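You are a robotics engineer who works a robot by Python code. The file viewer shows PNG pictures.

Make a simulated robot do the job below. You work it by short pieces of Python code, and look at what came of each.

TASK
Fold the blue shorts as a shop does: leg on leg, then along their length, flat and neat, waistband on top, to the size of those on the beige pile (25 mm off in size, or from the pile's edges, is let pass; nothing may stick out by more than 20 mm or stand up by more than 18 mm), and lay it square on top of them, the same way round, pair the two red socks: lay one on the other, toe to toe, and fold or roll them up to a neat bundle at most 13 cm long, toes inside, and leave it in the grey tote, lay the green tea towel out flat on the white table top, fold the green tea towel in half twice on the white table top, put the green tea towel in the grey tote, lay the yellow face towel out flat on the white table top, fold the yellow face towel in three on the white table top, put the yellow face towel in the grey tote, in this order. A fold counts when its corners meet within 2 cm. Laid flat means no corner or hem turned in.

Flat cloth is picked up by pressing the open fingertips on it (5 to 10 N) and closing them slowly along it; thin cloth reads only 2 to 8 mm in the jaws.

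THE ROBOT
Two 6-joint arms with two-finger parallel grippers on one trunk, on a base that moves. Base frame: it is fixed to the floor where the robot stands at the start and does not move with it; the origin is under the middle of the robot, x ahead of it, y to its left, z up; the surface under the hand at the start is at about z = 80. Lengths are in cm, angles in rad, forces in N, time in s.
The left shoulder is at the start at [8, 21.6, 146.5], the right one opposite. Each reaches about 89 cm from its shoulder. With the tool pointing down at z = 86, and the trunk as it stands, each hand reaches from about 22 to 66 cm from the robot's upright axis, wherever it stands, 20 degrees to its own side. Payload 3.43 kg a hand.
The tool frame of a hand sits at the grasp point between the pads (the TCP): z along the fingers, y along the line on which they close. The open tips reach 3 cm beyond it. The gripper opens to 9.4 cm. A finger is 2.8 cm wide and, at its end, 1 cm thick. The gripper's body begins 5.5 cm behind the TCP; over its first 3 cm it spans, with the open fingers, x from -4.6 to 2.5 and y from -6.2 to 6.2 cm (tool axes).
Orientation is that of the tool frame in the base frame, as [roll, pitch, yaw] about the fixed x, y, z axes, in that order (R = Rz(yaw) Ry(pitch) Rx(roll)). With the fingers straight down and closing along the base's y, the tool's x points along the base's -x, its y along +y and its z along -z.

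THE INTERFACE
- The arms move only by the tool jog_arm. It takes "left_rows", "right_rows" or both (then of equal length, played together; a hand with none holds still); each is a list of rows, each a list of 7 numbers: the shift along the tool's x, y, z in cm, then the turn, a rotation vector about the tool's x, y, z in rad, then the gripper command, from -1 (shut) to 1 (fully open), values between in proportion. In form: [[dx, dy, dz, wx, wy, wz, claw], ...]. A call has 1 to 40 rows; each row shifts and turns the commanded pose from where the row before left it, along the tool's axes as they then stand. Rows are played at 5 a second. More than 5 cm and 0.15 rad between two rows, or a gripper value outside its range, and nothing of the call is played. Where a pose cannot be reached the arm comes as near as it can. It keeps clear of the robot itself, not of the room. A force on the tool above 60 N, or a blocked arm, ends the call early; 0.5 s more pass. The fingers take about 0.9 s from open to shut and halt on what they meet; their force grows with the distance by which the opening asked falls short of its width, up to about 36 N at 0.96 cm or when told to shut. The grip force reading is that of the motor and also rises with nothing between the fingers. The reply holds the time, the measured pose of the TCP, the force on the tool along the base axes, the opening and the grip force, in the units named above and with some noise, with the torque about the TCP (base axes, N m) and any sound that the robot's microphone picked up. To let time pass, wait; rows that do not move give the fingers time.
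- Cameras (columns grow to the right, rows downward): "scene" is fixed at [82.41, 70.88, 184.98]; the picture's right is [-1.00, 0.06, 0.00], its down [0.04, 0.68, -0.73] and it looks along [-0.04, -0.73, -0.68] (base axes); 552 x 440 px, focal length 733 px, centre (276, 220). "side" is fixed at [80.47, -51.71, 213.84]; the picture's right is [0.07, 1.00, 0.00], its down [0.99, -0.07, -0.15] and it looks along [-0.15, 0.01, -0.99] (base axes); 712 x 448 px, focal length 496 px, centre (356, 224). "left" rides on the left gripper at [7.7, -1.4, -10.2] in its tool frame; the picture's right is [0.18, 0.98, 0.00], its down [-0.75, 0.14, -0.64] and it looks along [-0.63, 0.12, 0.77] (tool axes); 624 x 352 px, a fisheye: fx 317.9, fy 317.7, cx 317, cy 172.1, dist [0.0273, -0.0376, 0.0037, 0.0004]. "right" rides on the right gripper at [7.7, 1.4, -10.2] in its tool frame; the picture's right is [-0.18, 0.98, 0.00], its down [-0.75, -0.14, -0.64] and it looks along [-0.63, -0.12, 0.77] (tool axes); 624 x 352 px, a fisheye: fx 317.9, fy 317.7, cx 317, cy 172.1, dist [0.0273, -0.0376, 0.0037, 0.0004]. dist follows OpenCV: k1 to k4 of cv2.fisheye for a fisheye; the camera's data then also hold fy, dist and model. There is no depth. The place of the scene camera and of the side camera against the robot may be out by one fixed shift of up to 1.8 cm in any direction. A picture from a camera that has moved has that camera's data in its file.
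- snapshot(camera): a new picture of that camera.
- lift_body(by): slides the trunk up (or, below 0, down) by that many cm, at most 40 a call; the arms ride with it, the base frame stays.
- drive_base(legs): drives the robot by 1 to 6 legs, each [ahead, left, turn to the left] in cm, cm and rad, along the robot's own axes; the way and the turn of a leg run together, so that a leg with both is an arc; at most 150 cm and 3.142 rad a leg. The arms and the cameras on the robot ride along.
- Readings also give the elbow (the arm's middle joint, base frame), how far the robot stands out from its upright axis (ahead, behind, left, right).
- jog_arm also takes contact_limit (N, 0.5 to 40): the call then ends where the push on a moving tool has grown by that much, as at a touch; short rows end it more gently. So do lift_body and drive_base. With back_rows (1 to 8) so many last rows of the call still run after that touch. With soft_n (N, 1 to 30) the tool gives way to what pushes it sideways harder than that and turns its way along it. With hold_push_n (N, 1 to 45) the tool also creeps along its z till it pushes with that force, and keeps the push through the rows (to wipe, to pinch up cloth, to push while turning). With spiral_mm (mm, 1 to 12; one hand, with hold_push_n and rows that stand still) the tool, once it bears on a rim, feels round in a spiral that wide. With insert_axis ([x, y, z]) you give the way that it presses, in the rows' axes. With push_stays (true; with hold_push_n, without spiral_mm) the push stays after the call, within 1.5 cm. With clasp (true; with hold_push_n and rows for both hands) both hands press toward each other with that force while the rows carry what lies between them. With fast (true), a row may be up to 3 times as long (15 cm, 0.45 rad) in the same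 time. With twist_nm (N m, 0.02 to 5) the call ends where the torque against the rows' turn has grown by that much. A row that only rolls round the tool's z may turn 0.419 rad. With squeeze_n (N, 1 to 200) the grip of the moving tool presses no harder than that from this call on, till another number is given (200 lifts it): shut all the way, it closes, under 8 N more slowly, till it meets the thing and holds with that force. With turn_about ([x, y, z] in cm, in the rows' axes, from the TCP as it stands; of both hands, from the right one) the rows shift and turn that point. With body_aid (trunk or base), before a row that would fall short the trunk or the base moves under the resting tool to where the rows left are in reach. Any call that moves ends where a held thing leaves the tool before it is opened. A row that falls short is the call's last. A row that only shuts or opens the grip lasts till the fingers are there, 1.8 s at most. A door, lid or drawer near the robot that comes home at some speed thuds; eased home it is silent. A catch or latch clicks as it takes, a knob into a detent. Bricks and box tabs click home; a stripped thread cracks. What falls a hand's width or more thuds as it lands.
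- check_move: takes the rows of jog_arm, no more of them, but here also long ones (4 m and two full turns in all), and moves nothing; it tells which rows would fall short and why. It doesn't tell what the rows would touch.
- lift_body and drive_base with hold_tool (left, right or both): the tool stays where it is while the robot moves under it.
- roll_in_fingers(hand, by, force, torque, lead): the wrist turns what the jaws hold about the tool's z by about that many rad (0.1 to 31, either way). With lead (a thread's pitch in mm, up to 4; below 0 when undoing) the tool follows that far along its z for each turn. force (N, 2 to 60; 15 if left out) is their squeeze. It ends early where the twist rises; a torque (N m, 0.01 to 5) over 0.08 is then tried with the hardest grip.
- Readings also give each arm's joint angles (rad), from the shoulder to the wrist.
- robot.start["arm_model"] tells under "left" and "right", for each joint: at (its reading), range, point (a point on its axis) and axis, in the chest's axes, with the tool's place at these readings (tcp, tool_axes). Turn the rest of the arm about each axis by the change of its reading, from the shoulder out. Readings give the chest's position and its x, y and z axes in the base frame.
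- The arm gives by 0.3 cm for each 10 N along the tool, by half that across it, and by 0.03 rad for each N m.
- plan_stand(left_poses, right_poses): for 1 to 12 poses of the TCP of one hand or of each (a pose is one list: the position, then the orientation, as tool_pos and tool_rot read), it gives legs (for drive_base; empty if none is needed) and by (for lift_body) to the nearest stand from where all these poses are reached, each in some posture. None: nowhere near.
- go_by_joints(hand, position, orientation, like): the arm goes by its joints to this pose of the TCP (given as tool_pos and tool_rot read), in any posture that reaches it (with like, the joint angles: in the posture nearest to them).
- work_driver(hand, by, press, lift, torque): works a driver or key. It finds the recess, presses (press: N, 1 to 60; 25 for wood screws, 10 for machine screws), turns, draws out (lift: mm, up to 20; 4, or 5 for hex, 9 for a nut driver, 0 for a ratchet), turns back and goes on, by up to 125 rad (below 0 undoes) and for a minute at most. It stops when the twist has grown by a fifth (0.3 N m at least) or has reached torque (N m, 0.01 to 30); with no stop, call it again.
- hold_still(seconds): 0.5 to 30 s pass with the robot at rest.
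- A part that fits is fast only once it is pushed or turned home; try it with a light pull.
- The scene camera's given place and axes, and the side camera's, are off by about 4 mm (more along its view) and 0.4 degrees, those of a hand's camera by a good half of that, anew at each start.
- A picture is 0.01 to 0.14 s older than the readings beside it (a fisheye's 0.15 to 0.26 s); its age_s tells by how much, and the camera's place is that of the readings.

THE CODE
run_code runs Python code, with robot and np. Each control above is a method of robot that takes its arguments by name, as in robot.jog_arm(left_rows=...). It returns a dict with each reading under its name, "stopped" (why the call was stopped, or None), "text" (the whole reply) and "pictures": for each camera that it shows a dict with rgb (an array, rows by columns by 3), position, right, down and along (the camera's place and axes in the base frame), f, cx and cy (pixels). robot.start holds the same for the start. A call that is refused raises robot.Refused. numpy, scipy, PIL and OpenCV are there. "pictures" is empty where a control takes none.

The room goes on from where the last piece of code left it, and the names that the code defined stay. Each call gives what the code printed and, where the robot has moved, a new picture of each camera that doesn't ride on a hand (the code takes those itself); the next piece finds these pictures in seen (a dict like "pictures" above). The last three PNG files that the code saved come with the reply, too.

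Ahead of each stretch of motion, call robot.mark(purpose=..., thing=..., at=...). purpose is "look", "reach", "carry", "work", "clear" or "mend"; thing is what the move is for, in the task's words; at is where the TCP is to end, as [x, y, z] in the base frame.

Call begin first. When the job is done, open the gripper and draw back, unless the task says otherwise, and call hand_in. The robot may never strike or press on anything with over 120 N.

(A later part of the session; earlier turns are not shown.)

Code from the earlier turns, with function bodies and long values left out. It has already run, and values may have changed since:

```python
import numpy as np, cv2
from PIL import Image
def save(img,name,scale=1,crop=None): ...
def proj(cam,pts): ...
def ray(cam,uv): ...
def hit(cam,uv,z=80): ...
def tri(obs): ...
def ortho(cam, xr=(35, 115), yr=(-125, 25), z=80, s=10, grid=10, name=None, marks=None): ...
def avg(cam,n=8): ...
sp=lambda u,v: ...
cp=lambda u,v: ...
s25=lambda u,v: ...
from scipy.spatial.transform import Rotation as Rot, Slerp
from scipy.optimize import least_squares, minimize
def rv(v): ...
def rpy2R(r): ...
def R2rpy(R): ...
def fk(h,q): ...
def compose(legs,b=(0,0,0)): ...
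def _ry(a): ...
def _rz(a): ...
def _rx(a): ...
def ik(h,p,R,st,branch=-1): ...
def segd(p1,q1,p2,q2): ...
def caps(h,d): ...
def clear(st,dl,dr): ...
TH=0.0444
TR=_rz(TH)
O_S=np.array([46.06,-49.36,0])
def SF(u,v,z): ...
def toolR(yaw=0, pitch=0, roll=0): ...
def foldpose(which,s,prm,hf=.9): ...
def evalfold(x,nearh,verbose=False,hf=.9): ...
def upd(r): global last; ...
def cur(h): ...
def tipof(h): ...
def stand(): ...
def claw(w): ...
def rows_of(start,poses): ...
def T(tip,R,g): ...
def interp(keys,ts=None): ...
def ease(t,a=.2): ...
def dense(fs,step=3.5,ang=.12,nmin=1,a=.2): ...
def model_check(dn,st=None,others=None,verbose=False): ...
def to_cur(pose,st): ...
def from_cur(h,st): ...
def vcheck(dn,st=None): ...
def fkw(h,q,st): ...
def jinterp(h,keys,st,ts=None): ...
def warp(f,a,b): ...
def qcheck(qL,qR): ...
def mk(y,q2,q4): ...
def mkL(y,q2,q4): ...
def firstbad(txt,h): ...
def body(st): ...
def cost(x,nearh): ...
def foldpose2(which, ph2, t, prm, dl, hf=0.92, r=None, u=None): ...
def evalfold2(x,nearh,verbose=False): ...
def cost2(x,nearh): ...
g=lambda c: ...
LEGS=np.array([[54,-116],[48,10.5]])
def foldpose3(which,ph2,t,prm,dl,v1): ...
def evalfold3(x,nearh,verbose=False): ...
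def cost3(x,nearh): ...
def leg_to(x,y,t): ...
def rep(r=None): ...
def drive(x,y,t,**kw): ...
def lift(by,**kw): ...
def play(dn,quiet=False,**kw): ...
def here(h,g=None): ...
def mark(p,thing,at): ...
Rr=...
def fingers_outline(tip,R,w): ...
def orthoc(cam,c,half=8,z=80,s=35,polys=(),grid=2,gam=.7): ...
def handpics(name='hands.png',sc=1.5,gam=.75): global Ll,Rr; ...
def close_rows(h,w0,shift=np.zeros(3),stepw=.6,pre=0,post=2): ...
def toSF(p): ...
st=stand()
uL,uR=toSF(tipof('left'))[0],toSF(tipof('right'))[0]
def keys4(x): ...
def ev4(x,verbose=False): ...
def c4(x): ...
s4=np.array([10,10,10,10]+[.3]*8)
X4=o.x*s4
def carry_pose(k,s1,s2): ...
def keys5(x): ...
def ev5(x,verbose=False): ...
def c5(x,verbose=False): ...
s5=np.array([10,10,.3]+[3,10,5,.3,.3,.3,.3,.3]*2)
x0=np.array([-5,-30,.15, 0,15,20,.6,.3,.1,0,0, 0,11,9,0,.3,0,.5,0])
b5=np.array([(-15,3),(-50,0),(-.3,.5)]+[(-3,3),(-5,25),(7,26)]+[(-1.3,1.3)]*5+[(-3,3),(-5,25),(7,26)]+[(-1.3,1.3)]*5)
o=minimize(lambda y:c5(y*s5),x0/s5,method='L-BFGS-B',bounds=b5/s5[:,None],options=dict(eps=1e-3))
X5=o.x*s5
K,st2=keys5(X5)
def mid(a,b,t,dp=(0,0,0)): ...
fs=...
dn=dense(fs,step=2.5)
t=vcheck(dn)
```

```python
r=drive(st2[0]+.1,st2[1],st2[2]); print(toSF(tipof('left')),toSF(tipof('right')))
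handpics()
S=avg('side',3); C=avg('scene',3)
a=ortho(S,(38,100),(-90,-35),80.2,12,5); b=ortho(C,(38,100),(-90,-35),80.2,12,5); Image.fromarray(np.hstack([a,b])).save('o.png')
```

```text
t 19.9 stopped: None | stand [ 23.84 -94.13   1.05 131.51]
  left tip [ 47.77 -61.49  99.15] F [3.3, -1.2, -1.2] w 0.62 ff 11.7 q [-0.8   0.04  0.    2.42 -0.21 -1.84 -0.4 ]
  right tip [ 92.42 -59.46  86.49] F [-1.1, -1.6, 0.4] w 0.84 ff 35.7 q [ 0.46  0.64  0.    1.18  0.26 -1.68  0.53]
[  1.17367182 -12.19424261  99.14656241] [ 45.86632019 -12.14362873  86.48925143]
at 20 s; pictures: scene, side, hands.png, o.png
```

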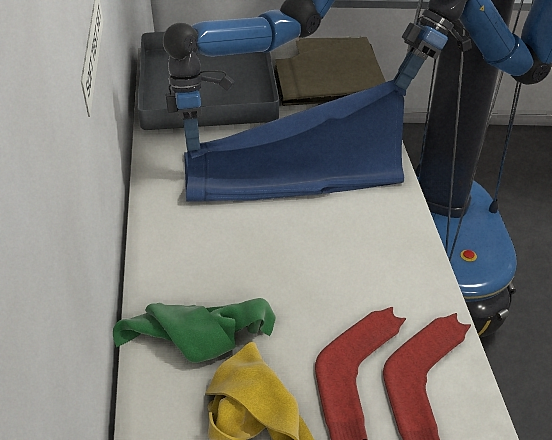

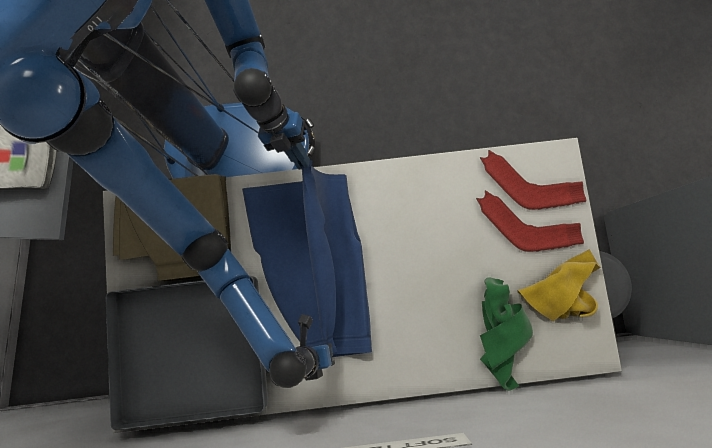

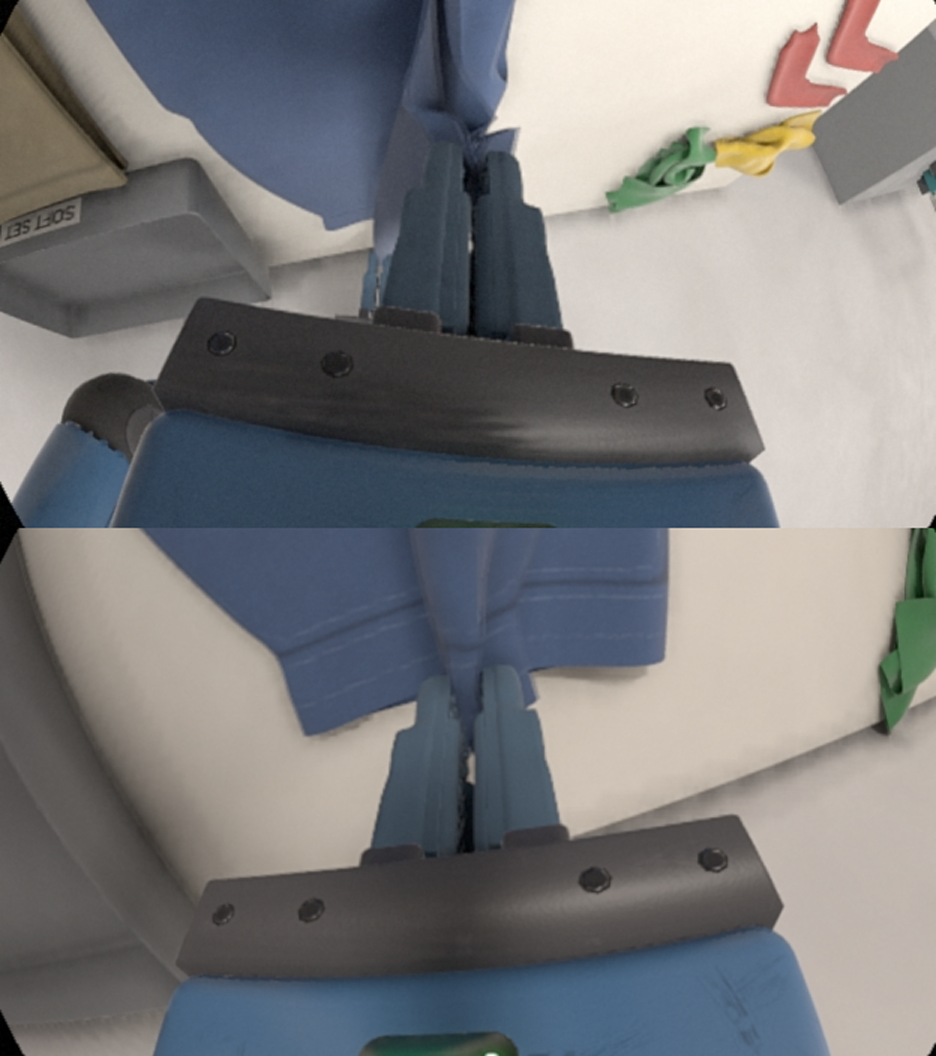

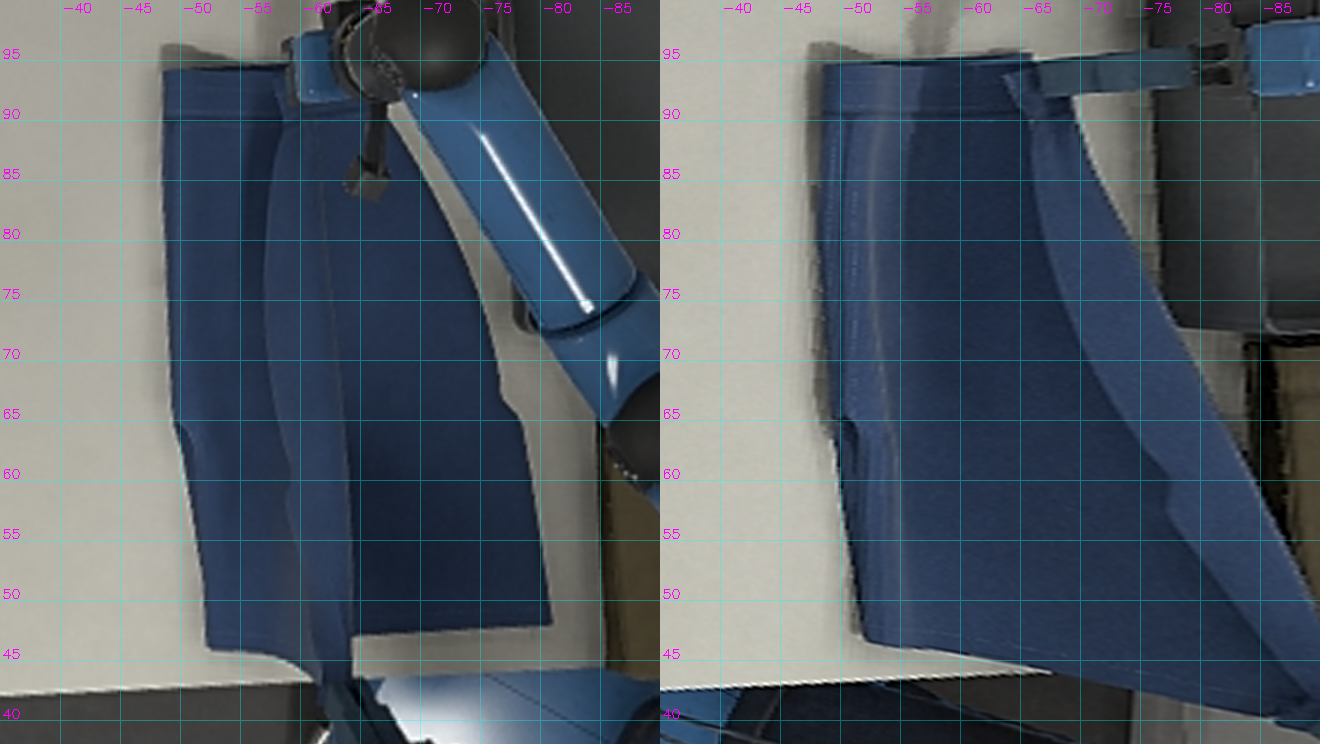

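```python
for z in (80.3,81): print(toSF(hit(Rr,(303/1.5,(736-528)/1.5),z)),toSF(hit(Rr,(279/1.5,(655-528)/1.5),z)),toSF(hit(Rr,(664/1.5,(660-528)/1.5),z)))
print(toSF([48.0,-81,80]),toSF([95.12,-66.75,80]))
save(g(C),'c.png',5,(170,60,420,215))
```

```text
[ 48.49539247 -19.02642538  80.3       ] [ 44.49624022 -18.85545297  80.3       ] [49.16683658 -0.19199511 80.3       ]
[ 48.1314238  -18.89575706  81.        ] [ 44.27679435 -18.73096331  81.        ] [48.77860302 -0.74197218 81.        ]
[  0.53373362 -31.69492591  80.        ] [ 48.23978814 -19.55041022  80.        ]
at 20 s; pictures: c.png
```

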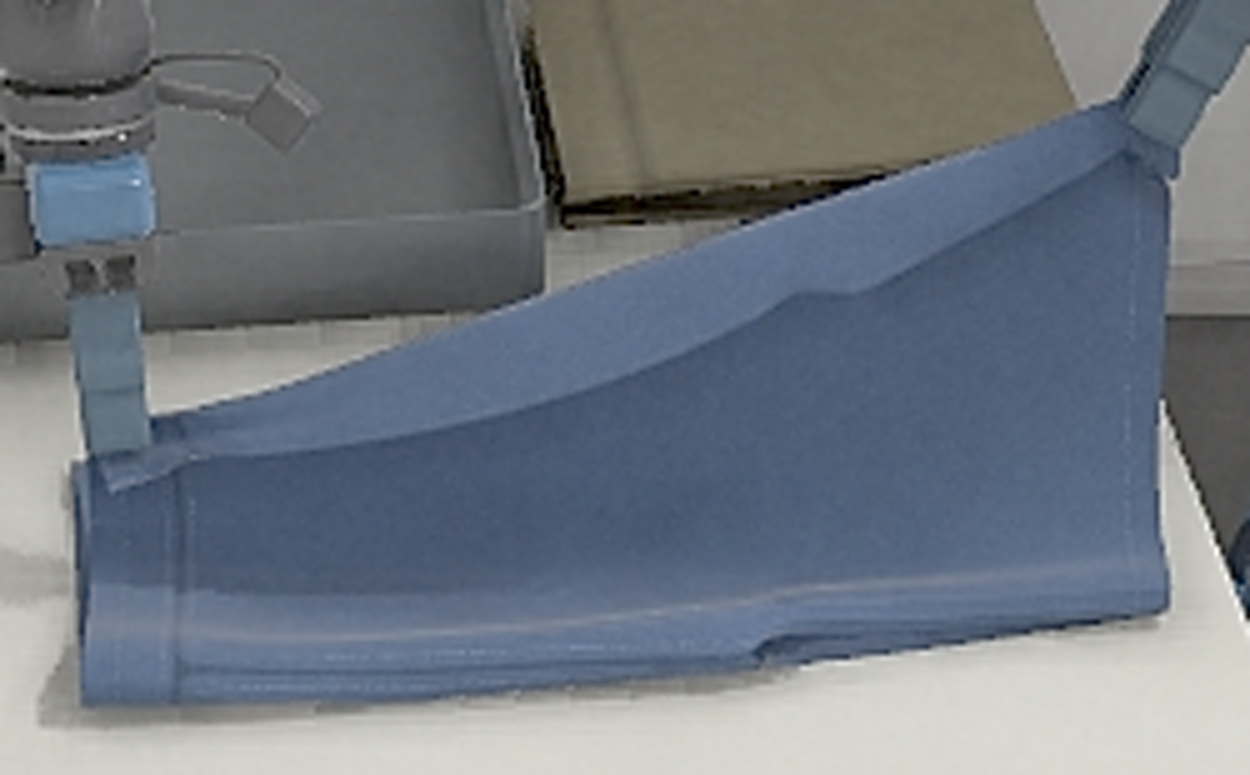

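```python
eL=T(SF(2.3,-26.9,81.3),toolR(TH,.09,-.27),-1); eR=T(SF(46.5,-14.3,81.5),toolR(TH,0,.5),-1)
mL=mid(here('left'),eL,.45); mL=T(SF(1.8,-22,93),mL[1],-1)
fs={'left':interp([here('left'),mL,eL]),'right':interp([here('right'),mid(here('right'),eR,.5,[0,-.4,.3]),eR])}
dn=dense(fs,step=2.5); print(len(dn['left']),model_check(dn)); t=vcheck(dn); print(t)
def views(xr,yr,z=80.2,s=12,grid=5,name='o.png',n=3,gam=.75):
    global S,C
    S=avg('side',n); C=avg('scene',n)
    ims=[]
    for c in (S,C):
        cc=dict(c); cc['rgb']=255*(c['rgb']/255.)**gam; ims.append(ortho(cc,xr,yr,z,s,grid))
    Image.fromarray(np.hstack(ims)).save(name)
if 'short' not in t:
    play(dn); handpics(); views((38,100),(-90,-40)); save(g(C),'c.png',5,(170,60,420,215))
```

```text
13 ((np.float64(0.01), 'left', 5, array([-0.95,  0.08,  0.  ,  2.26, -0.06, -1.99, -0.13]), np.float64(-32.4)), (np.float64(3.5), 'Lelbow-table', 0))
every row is in reach
t 23.4 stopped: None | stand [ 23.8  -94.38   1.05 131.52]
  left tip [ 49.56 -76.28  81.39] F [0.9, -0.9, 1.6] w 0.46 ff 36.4 q [-0.88  0.11  0.    1.83  0.29 -1.87 -0.02]
  right tip [ 93.09 -61.8   81.62] F [-1.3, -0.9, 1.4] w 0.84 ff 35.6 q [ 0.57  0.52  0.    1.17  0.45 -1.48  0.45]
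  >> left joints allow a turn about the tool's z of [2.967, -2.967]
  >> right joints allow a turn about the tool's z of [2.443, -3.316]
  err {'left': array([-0.01, -0.16,  0.09]), 'right': array([-0.06, -0.22,  0.12])}
at 23 s; pictures: scene, side, hands.png, o.png, c.png
```

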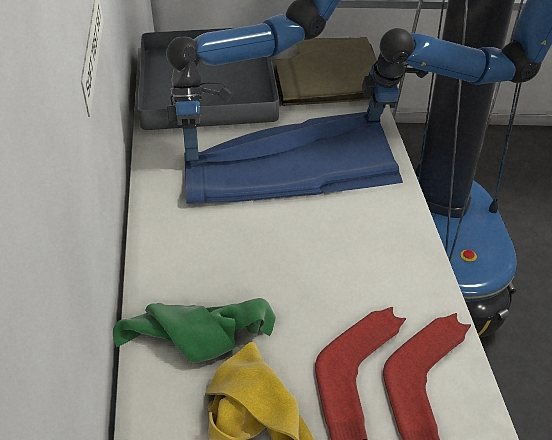

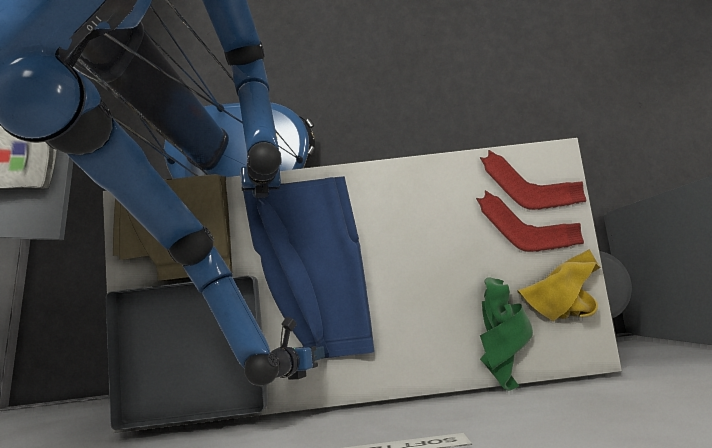

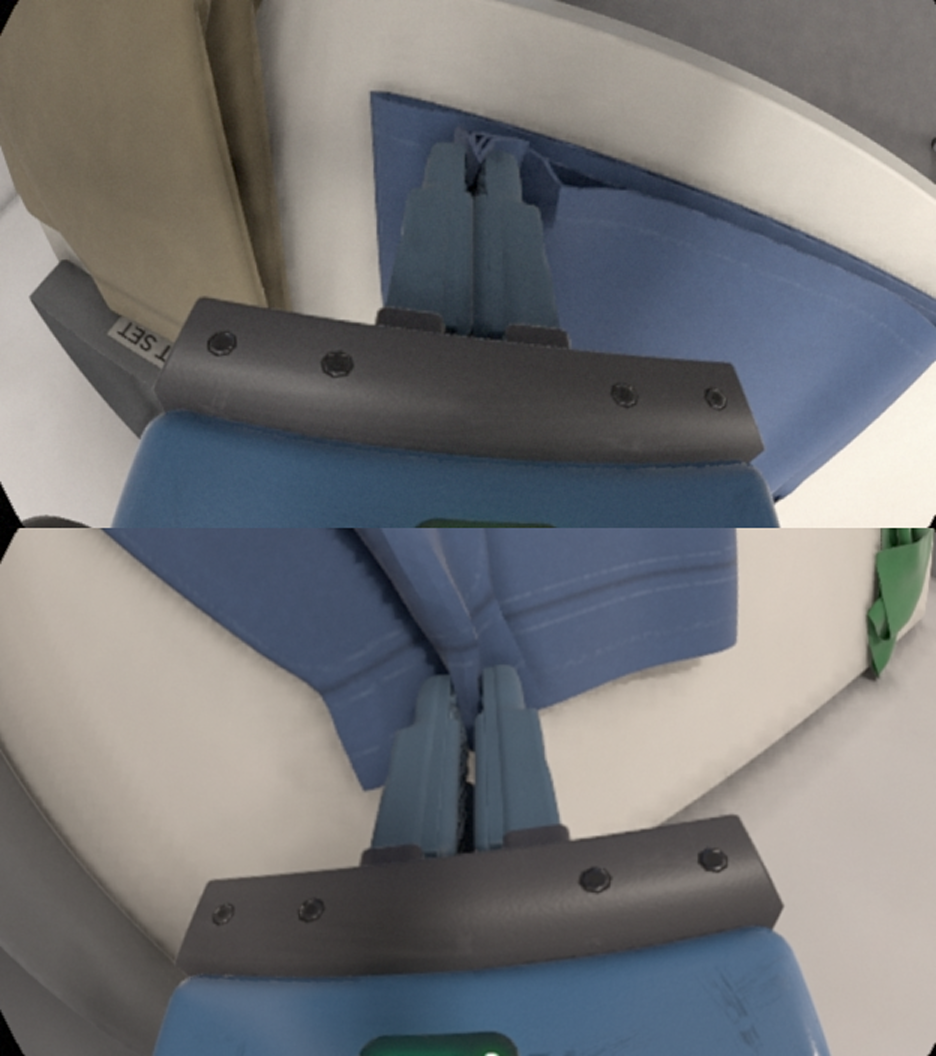

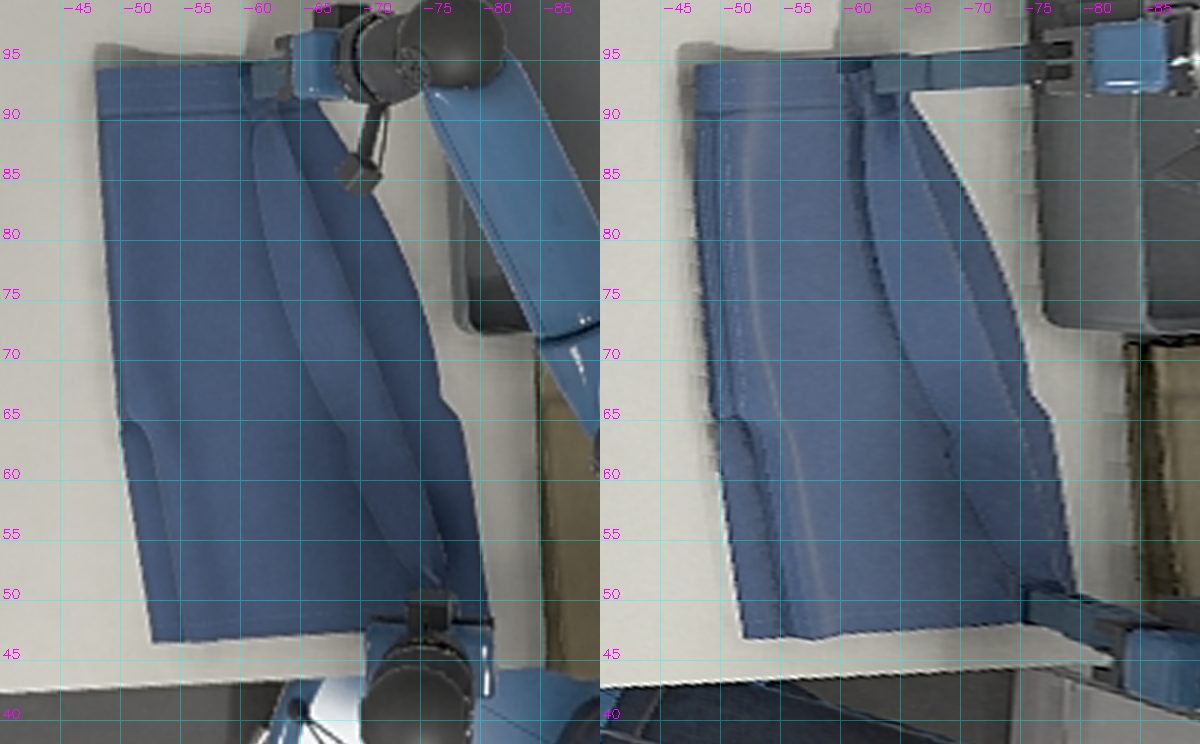

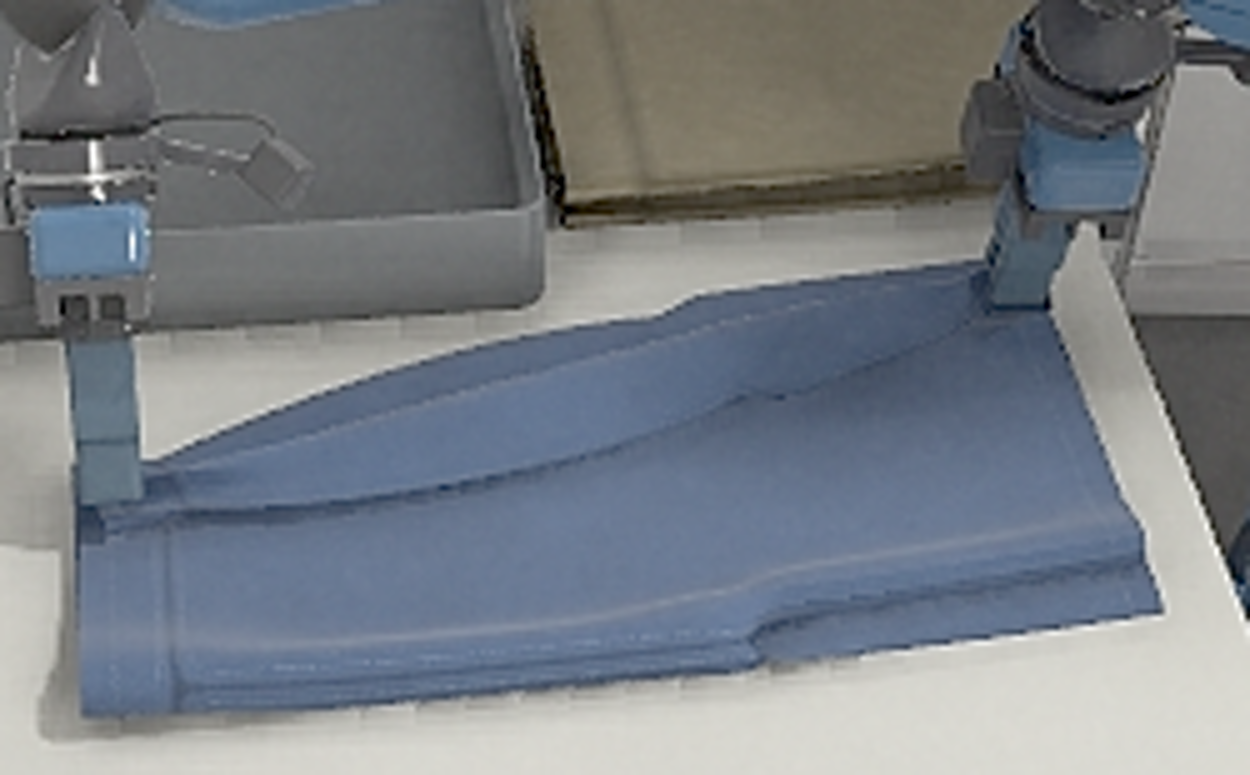

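```python
mark('clear','blue shorts',cur('left')[0]+[0,0,1])
dn={}
for h,dz in (('left',.6),('right',1.0)):
    p,R=cur(h); dn[h]=[(p+[0,0,dz*t],R,claw(w)) for t,w in ((0,1.8),(.3,3),(.7,4),(1,4.5),(1,4.5))]
play(dn); handpics(); views((38,100),(-90,-40)); save(g(C),'c.png',5,(170,60,420,215))
```

```text
t 29.4 stopped: None | stand [ 23.84 -94.35   1.05 131.51]
  left tip [ 49.53 -76.27  81.96] F [1.2, -1.2, -1.6] w 4.53 ff 0.0 q [-0.88  0.12  0.    1.84  0.29 -1.89 -0.02]
  right tip [ 93.14 -61.78  82.51] F [-0.8, -0.7, -0.3] w 4.47 ff 0.0 q [ 0.57  0.52  0.    1.2   0.45 -1.5   0.46]
  >> left joints allow a turn about the tool's z of [2.967, -2.967]
  >> right joints allow a turn about the tool's z of [2.443, -3.316]
  err {'left': array([-0.01,  0.02, -0.03]), 'right': array([ 0.06,  0.02, -0.11])}
at 29 s; pictures: scene, side, hands.png, o.png, c.png
```

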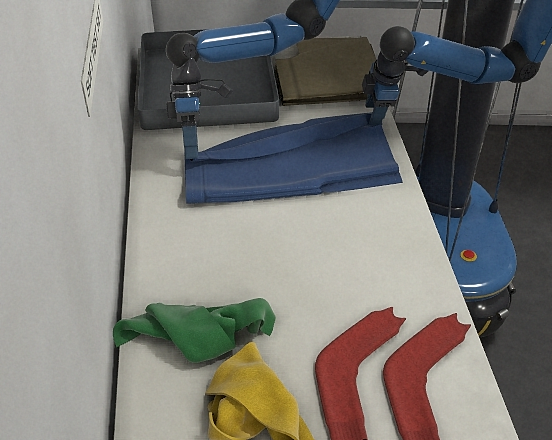

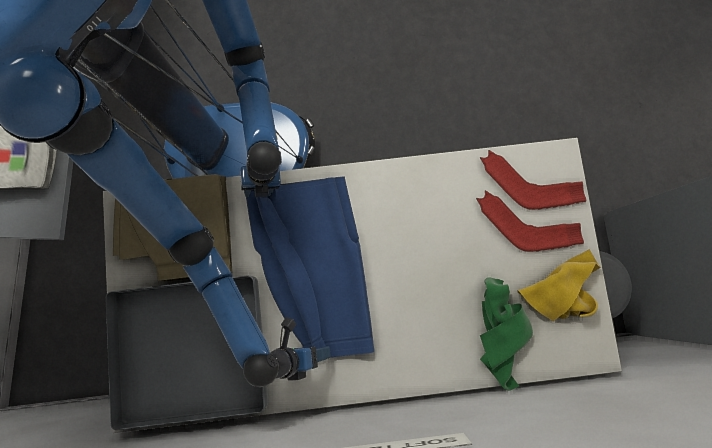

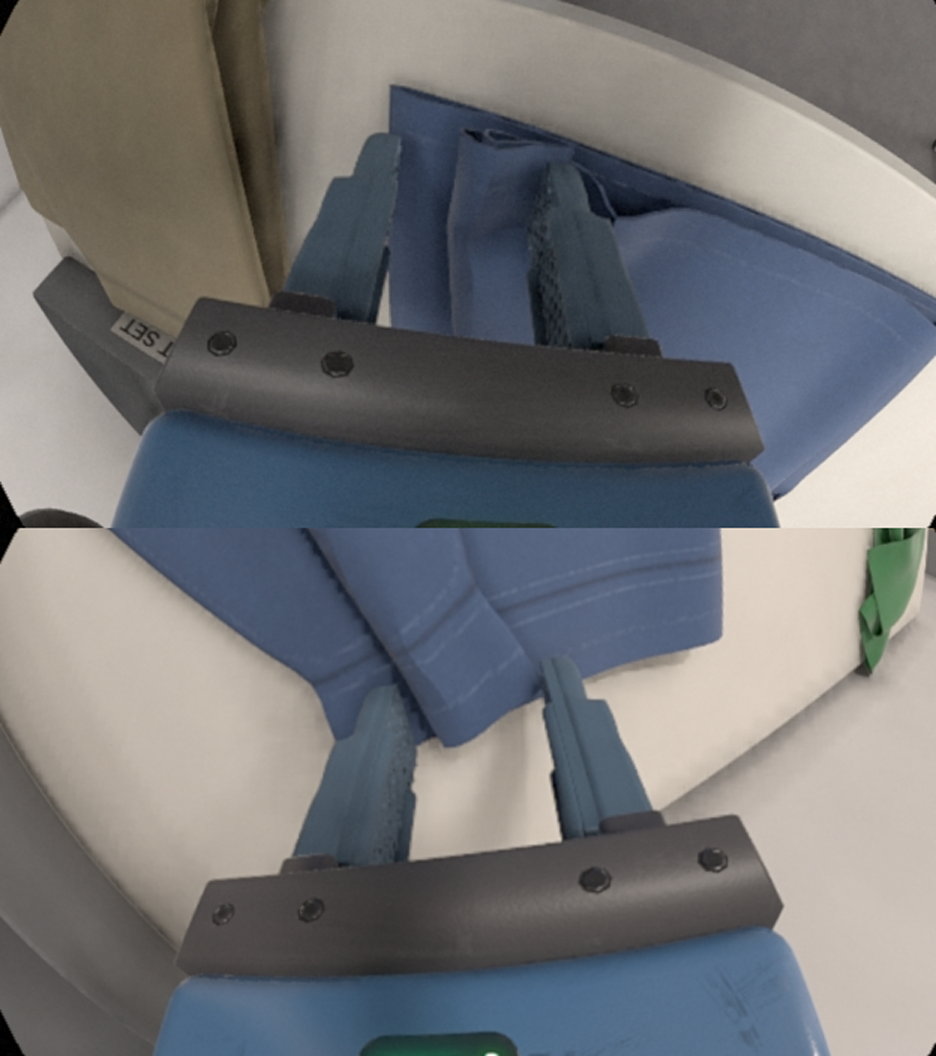

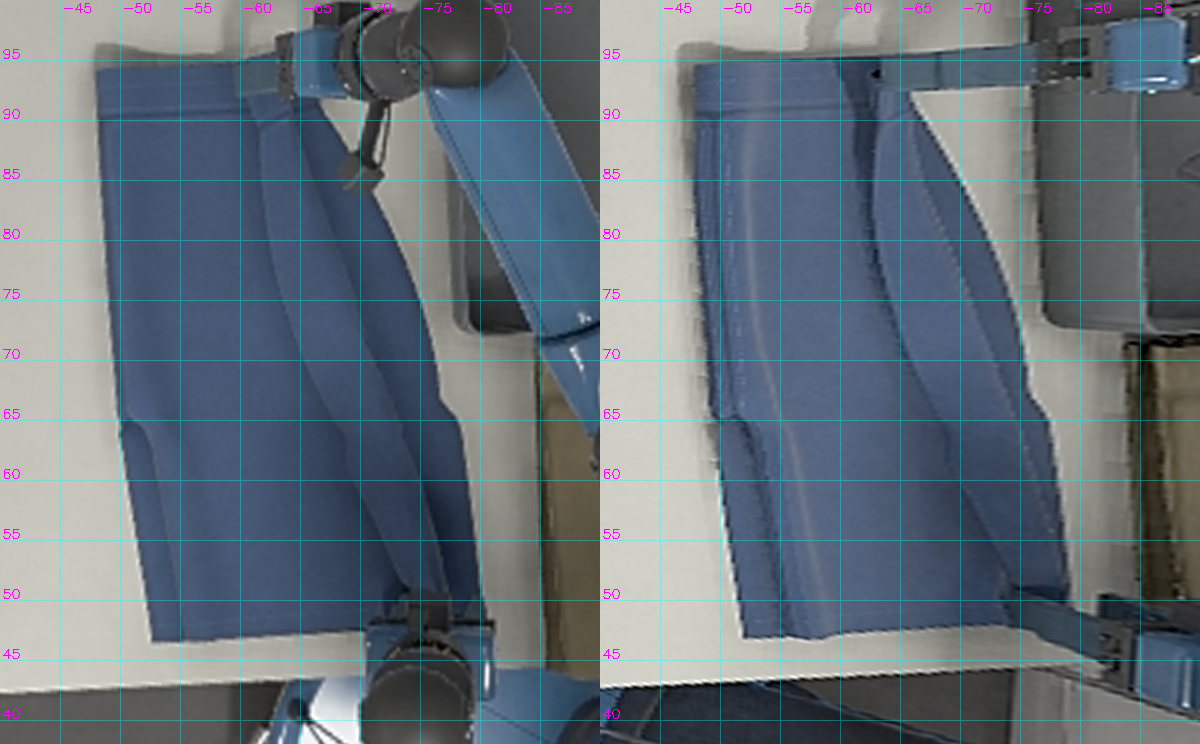

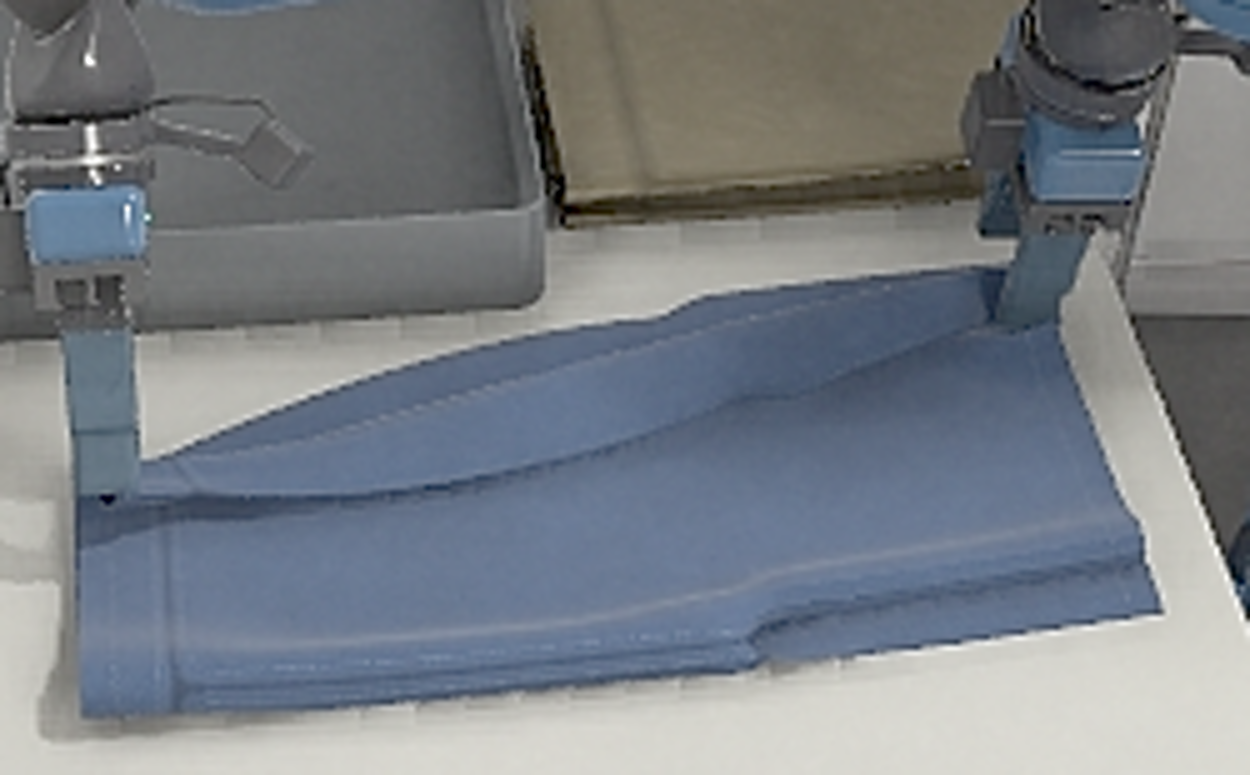

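```python
kL=T(SF(2.3,-25.5,84.5),toolR(TH,.12,-.35),claw(7.5)); kR=T(SF(46.0,-13.0,85.5),toolR(TH,0,0),claw(7.5))
dn=dense({'left':interp([here('left'),kL]),'right':interp([here('right'),kR])},step=1.2,nmin=5); print(model_check(dn)); 
play(dn); handpics(); views((38,100),(-90,-40)); save(g(C),'c.png',5,(170,60,420,215))
```

```text
((np.float64(0.07), 'left', 5, array([-0.79,  0.13,  0.  ,  1.89,  0.39, -1.94, -0.04]), np.float64(-22.3)), (np.float64(4.0), 'Lelbow-table', 1))
t 31.3 stopped: None | stand [ 23.84 -94.35   1.05 131.51]
  left tip [ 49.51 -74.76  84.47] F [1.7, 0.7, -2.2] w 7.57 ff 0.2 q [-0.79  0.13  0.    1.88  0.4  -1.94 -0.04]
  right tip [ 92.6  -60.26  85.58] F [0.2, 0.4, -0.1] w 7.55 ff 0.0 q [ 0.37  0.76  0.    0.97 -0.   -1.73  0.64]
  >> left joints allow a turn about the tool's z of [2.967, -2.967]
  >> right joints allow a turn about the tool's z of [2.269, -3.665]
  err {'left': array([ 0.02, -0.01, -0.04]), 'right': array([0.01, 0.05, 0.08])}
at 31 s; pictures: scene, side, hands.png, o.png, c.png
```

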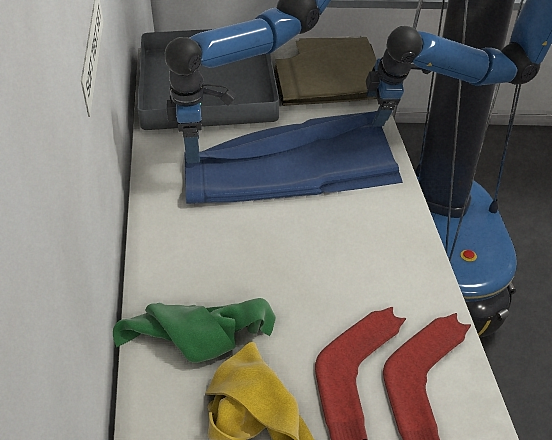

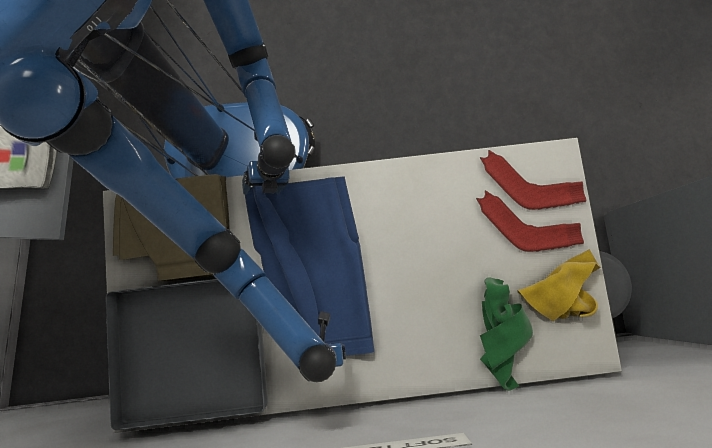

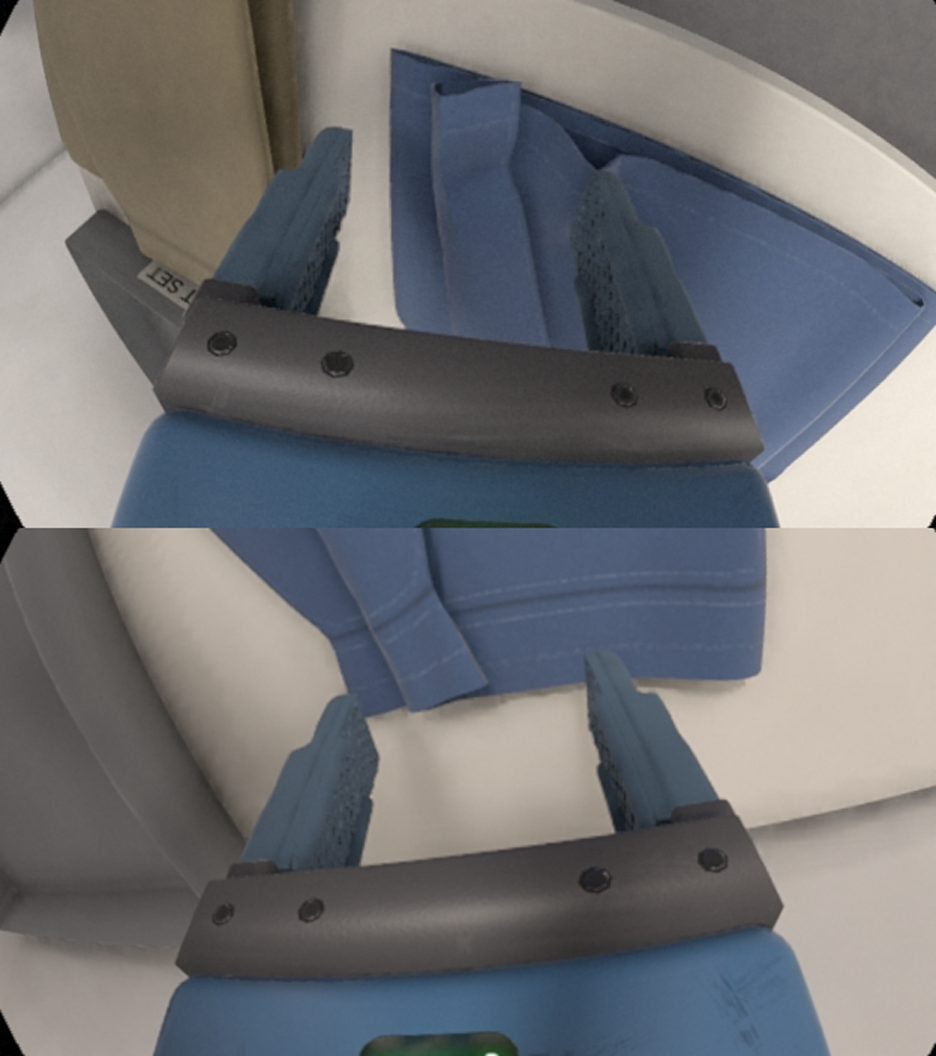

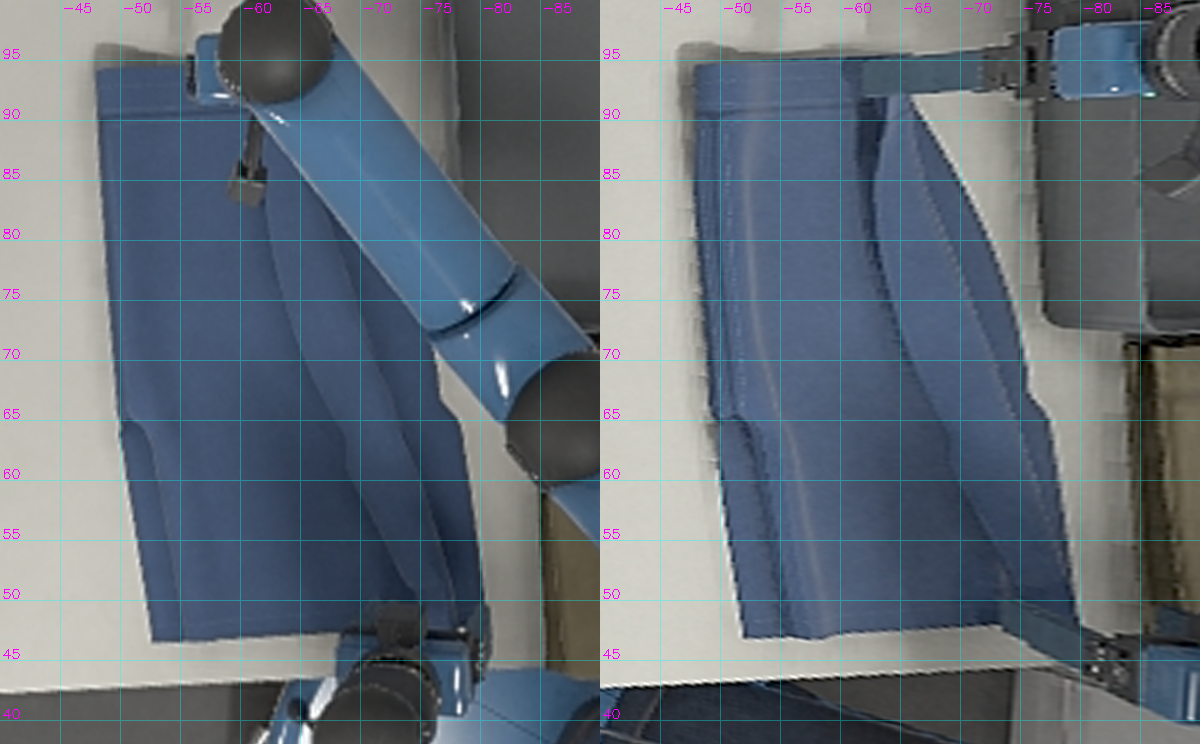

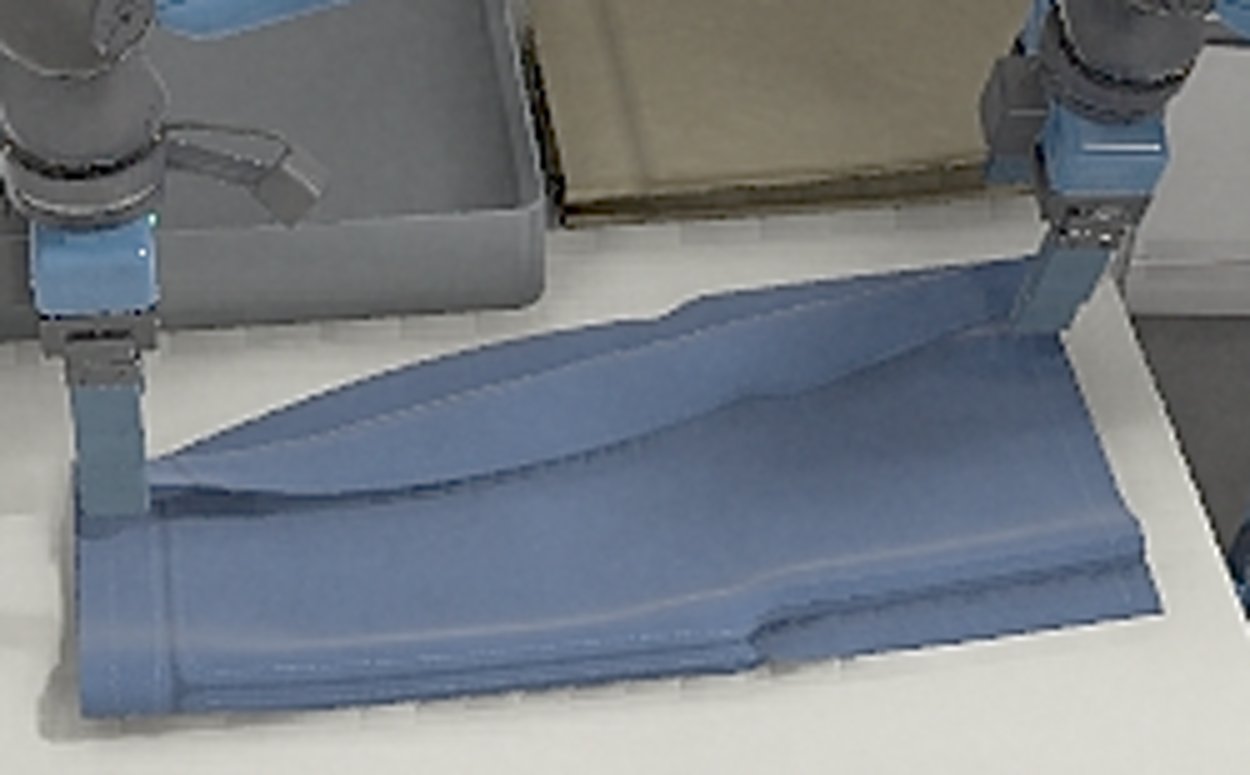

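```python
def lowtip(tip,R,w=0):
    # raise the tip point so that the lowest finger corner is at tip z
    zs=[(R@np.array([a,b,0]))[2] for a in (-1.3,1.3) for b in (-(w/2+.8),w/2+.8)]
    return np.asarray(tip,float)-[0,0,min(zs)]
RLs=toolR(TH,.08,-.5); RRs=toolR(TH,0,-.3)
aL=T(lowtip(SF(11,-17.5,80.9),RLs),RLs,-1); aR=T(lowtip(SF(34,-11,80.9),RRs),RRs,-1)
fs={'left':interp([here('left'),T(SF(8,-19,85),RLs,-1),aL]),'right':interp([here('right'),T(SF(37,-10.5,85),RRs,-1),aR])}
dn=dense(fs,step=2.5,nmin=8); print(model_check(dn))
RLe=toolR(TH,.1,-.58)
bL=T(lowtip(SF(11,-29.5,81.0),RLe),RLe,-1); bR=T(lowtip(SF(34,-24,81.0),RRs),RRs,-1)
dn2=dense({'left':interp([aL,bL]),'right':interp([aR,bR])},step=1.5); print(model_check(dn2))
t=vcheck({h:dn[h]+dn2[h] for h in dn}); print(t)
if 'short' not in t:
    mark('mend','blue shorts',bL[0])
    play(dn); handpics()
```

```text
((np.float64(0.04), 'left', 2, array([-0.68,  0.26,  0.  ,  1.7 ,  0.48, -1.96, -0.13]), np.float64(-17.8)), (np.float64(4.2), 'Lelbow-table', 0))
((np.float64(-0.02), 'right', 10, array([ 0.28,  0.36,  0.  ,  1.48, -0.25, -2.03,  0.64]), np.float64(-13.1)), (np.float64(2.9), 'Lgb-Rfa', 10))
right hand would fall short: row 18 (row 18: joint 5 at its end (1 is at the shoulder); short by 1.1 cm and 0.0 rad; the last pose is in reach with the trunk moved by 5.0 cm; with body_aid the robot looks for a place from which the rows are in reach)
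at 31 s; pictures: scene, side
```

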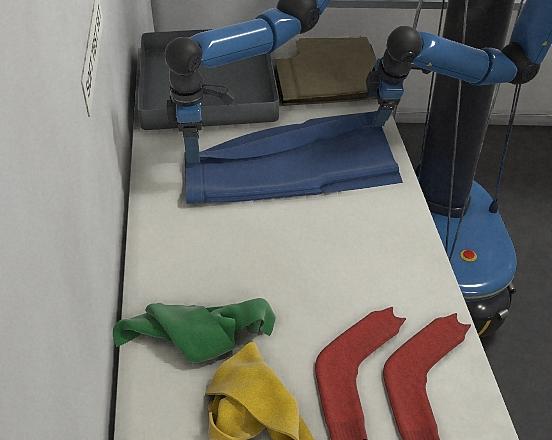

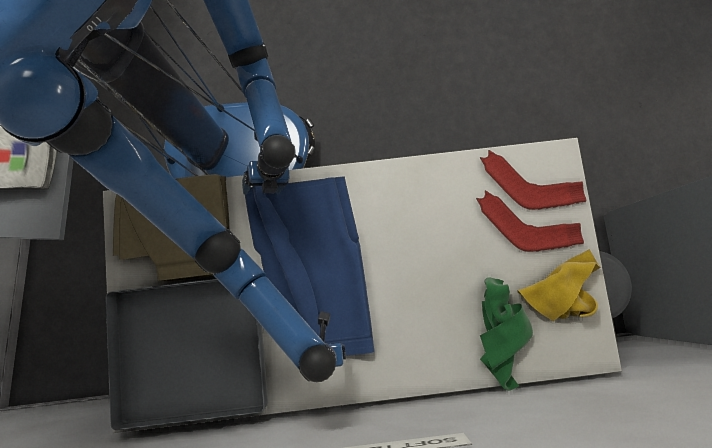

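```python
RRs=toolR(TH,.05,-.22)
aR=T(lowtip(SF(35,-10.8,80.9),RRs),RRs,-1); bR=T(lowtip(SF(35,-23.5,81.0),RRs),RRs,-1)
fs={'left':interp([here('left'),T(SF(8,-19,85),RLs,-1),aL]),'right':interp([here('right'),T(SF(38,-10.5,85),RRs,-1),aR])}
dn=dense(fs,step=2.5,nmin=8); dn2=dense({'left':interp([aL,bL]),'right':interp([aR,bR])},step=1.5); print(model_check(dn2))
t=vcheck({h:dn[h]+dn2[h] for h in dn}); print(t)
if 'short' not in t:
    mark('mend','blue shorts',bL[0])
    play(dn); handpics()
```

```text
((np.float64(0.04), 'right', 10, array([ 0.3 ,  0.33,  0.  ,  1.54, -0.22, -1.96,  0.63]), np.float64(-14.2)), (np.float64(3.2), 'Lgb-Rfa', 10))
every row is in reach
t 33.4 stopped: None | stand [ 23.83 -94.34   1.05 131.51]
  left tip [ 57.73 -66.25  81.38] F [2.4, -0.6, -2.5] w 0.0 ff 28.3 q [-0.62  0.45  0.    1.28  0.5  -1.82 -0.26]
  right tip [ 81.48 -58.62  81.15] F [-0.2, 0.0, 2.2] w 0.0 ff 25.8 q [ 0.13  0.61  0.    1.09 -0.18 -1.83  0.84]
  >> left joints allow a turn about the tool's z of [2.618, -3.142]
  >> right joints allow a turn about the tool's z of [2.094, -3.84]
  err {'left': array([-0.1 ,  0.08,  0.02]), 'right': array([-0.02, -0.03,  0.02])}
at 33 s; pictures: scene, side, hands.png
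```

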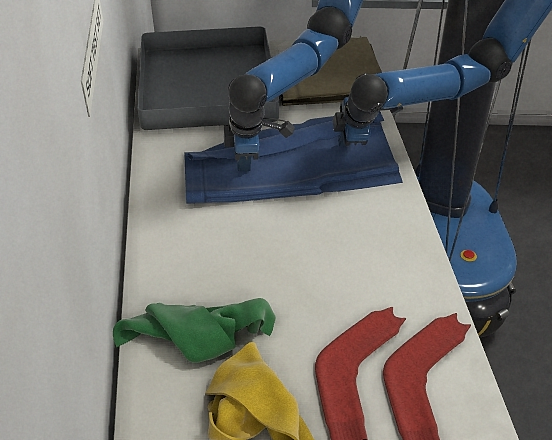

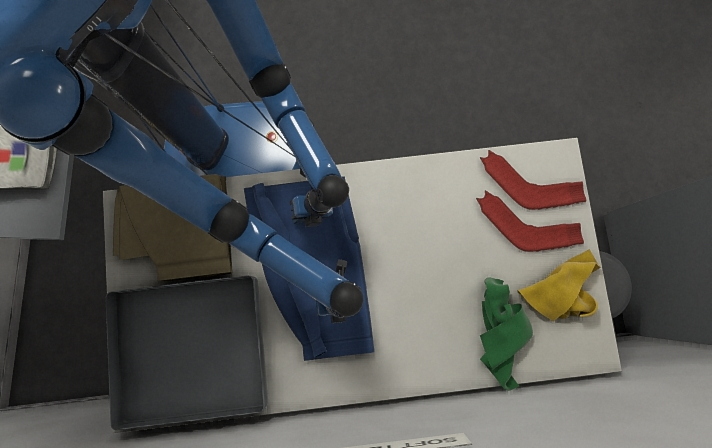

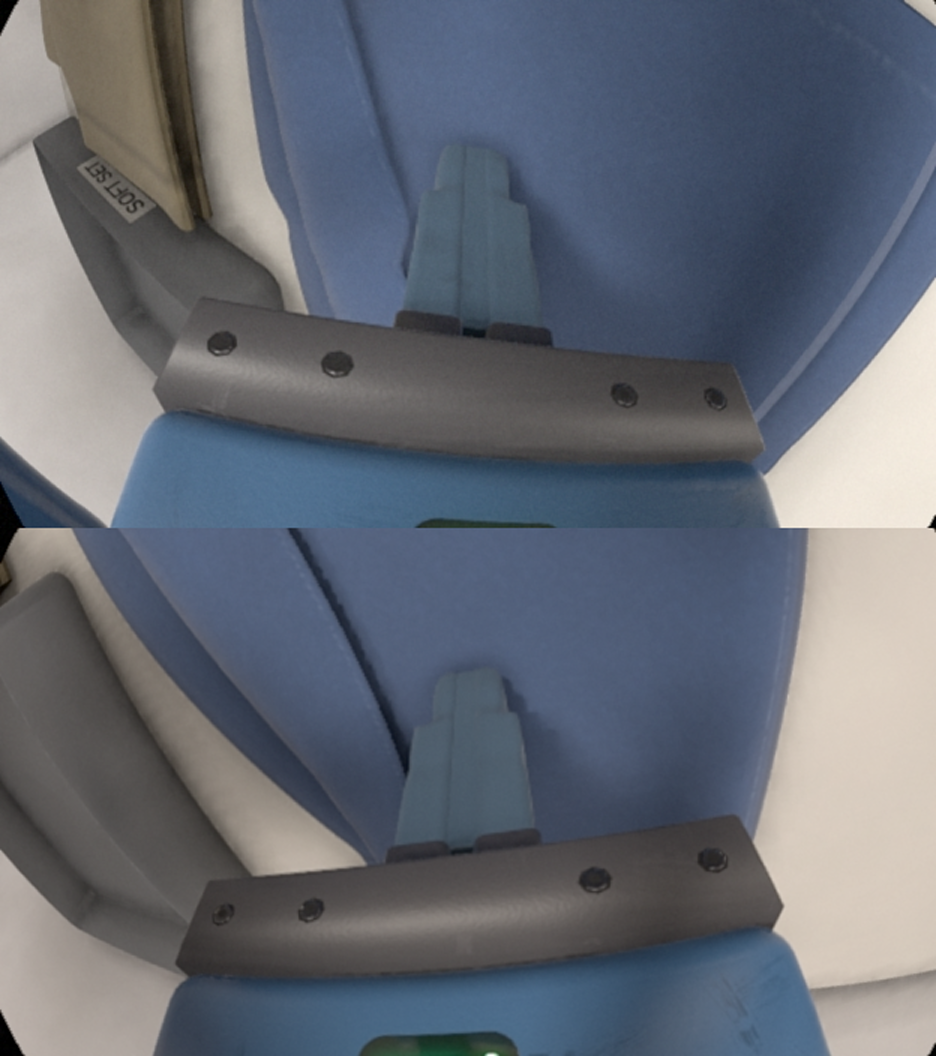

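```python
half={h:[(k[0]+[0,0,.1],k[1],k[2]) for k in o[:6]] for h,o in dn2.items()}
play(half); handpics(); views((38,100),(-90,-40))
```

```text
t 35.1 stopped: None | stand [ 23.85 -94.3    1.05 131.51]
  left tip [ 58.2  -73.09  81.59] F [1.0, 2.8, -2.6] w 0.0 ff 28.0 q [-0.73  0.39  0.    1.37  0.56 -1.78 -0.14]
  right tip [ 81.83 -65.64  81.28] F [0.0, 1.3, 0.1] w 0.0 ff 26.4 q [ 0.22  0.44  0.    1.37 -0.2  -1.93  0.73]
  >> left joints allow a turn about the tool's z of [2.793, -3.142]
  >> right joints allow a turn about the tool's z of [2.269, -3.665]
  err {'left': array([ 0.08, -0.06,  0.03]), 'right': array([ 0.02,  0.02, -0.02])}
at 35 s; pictures: scene, side, hands.png, o.png
```

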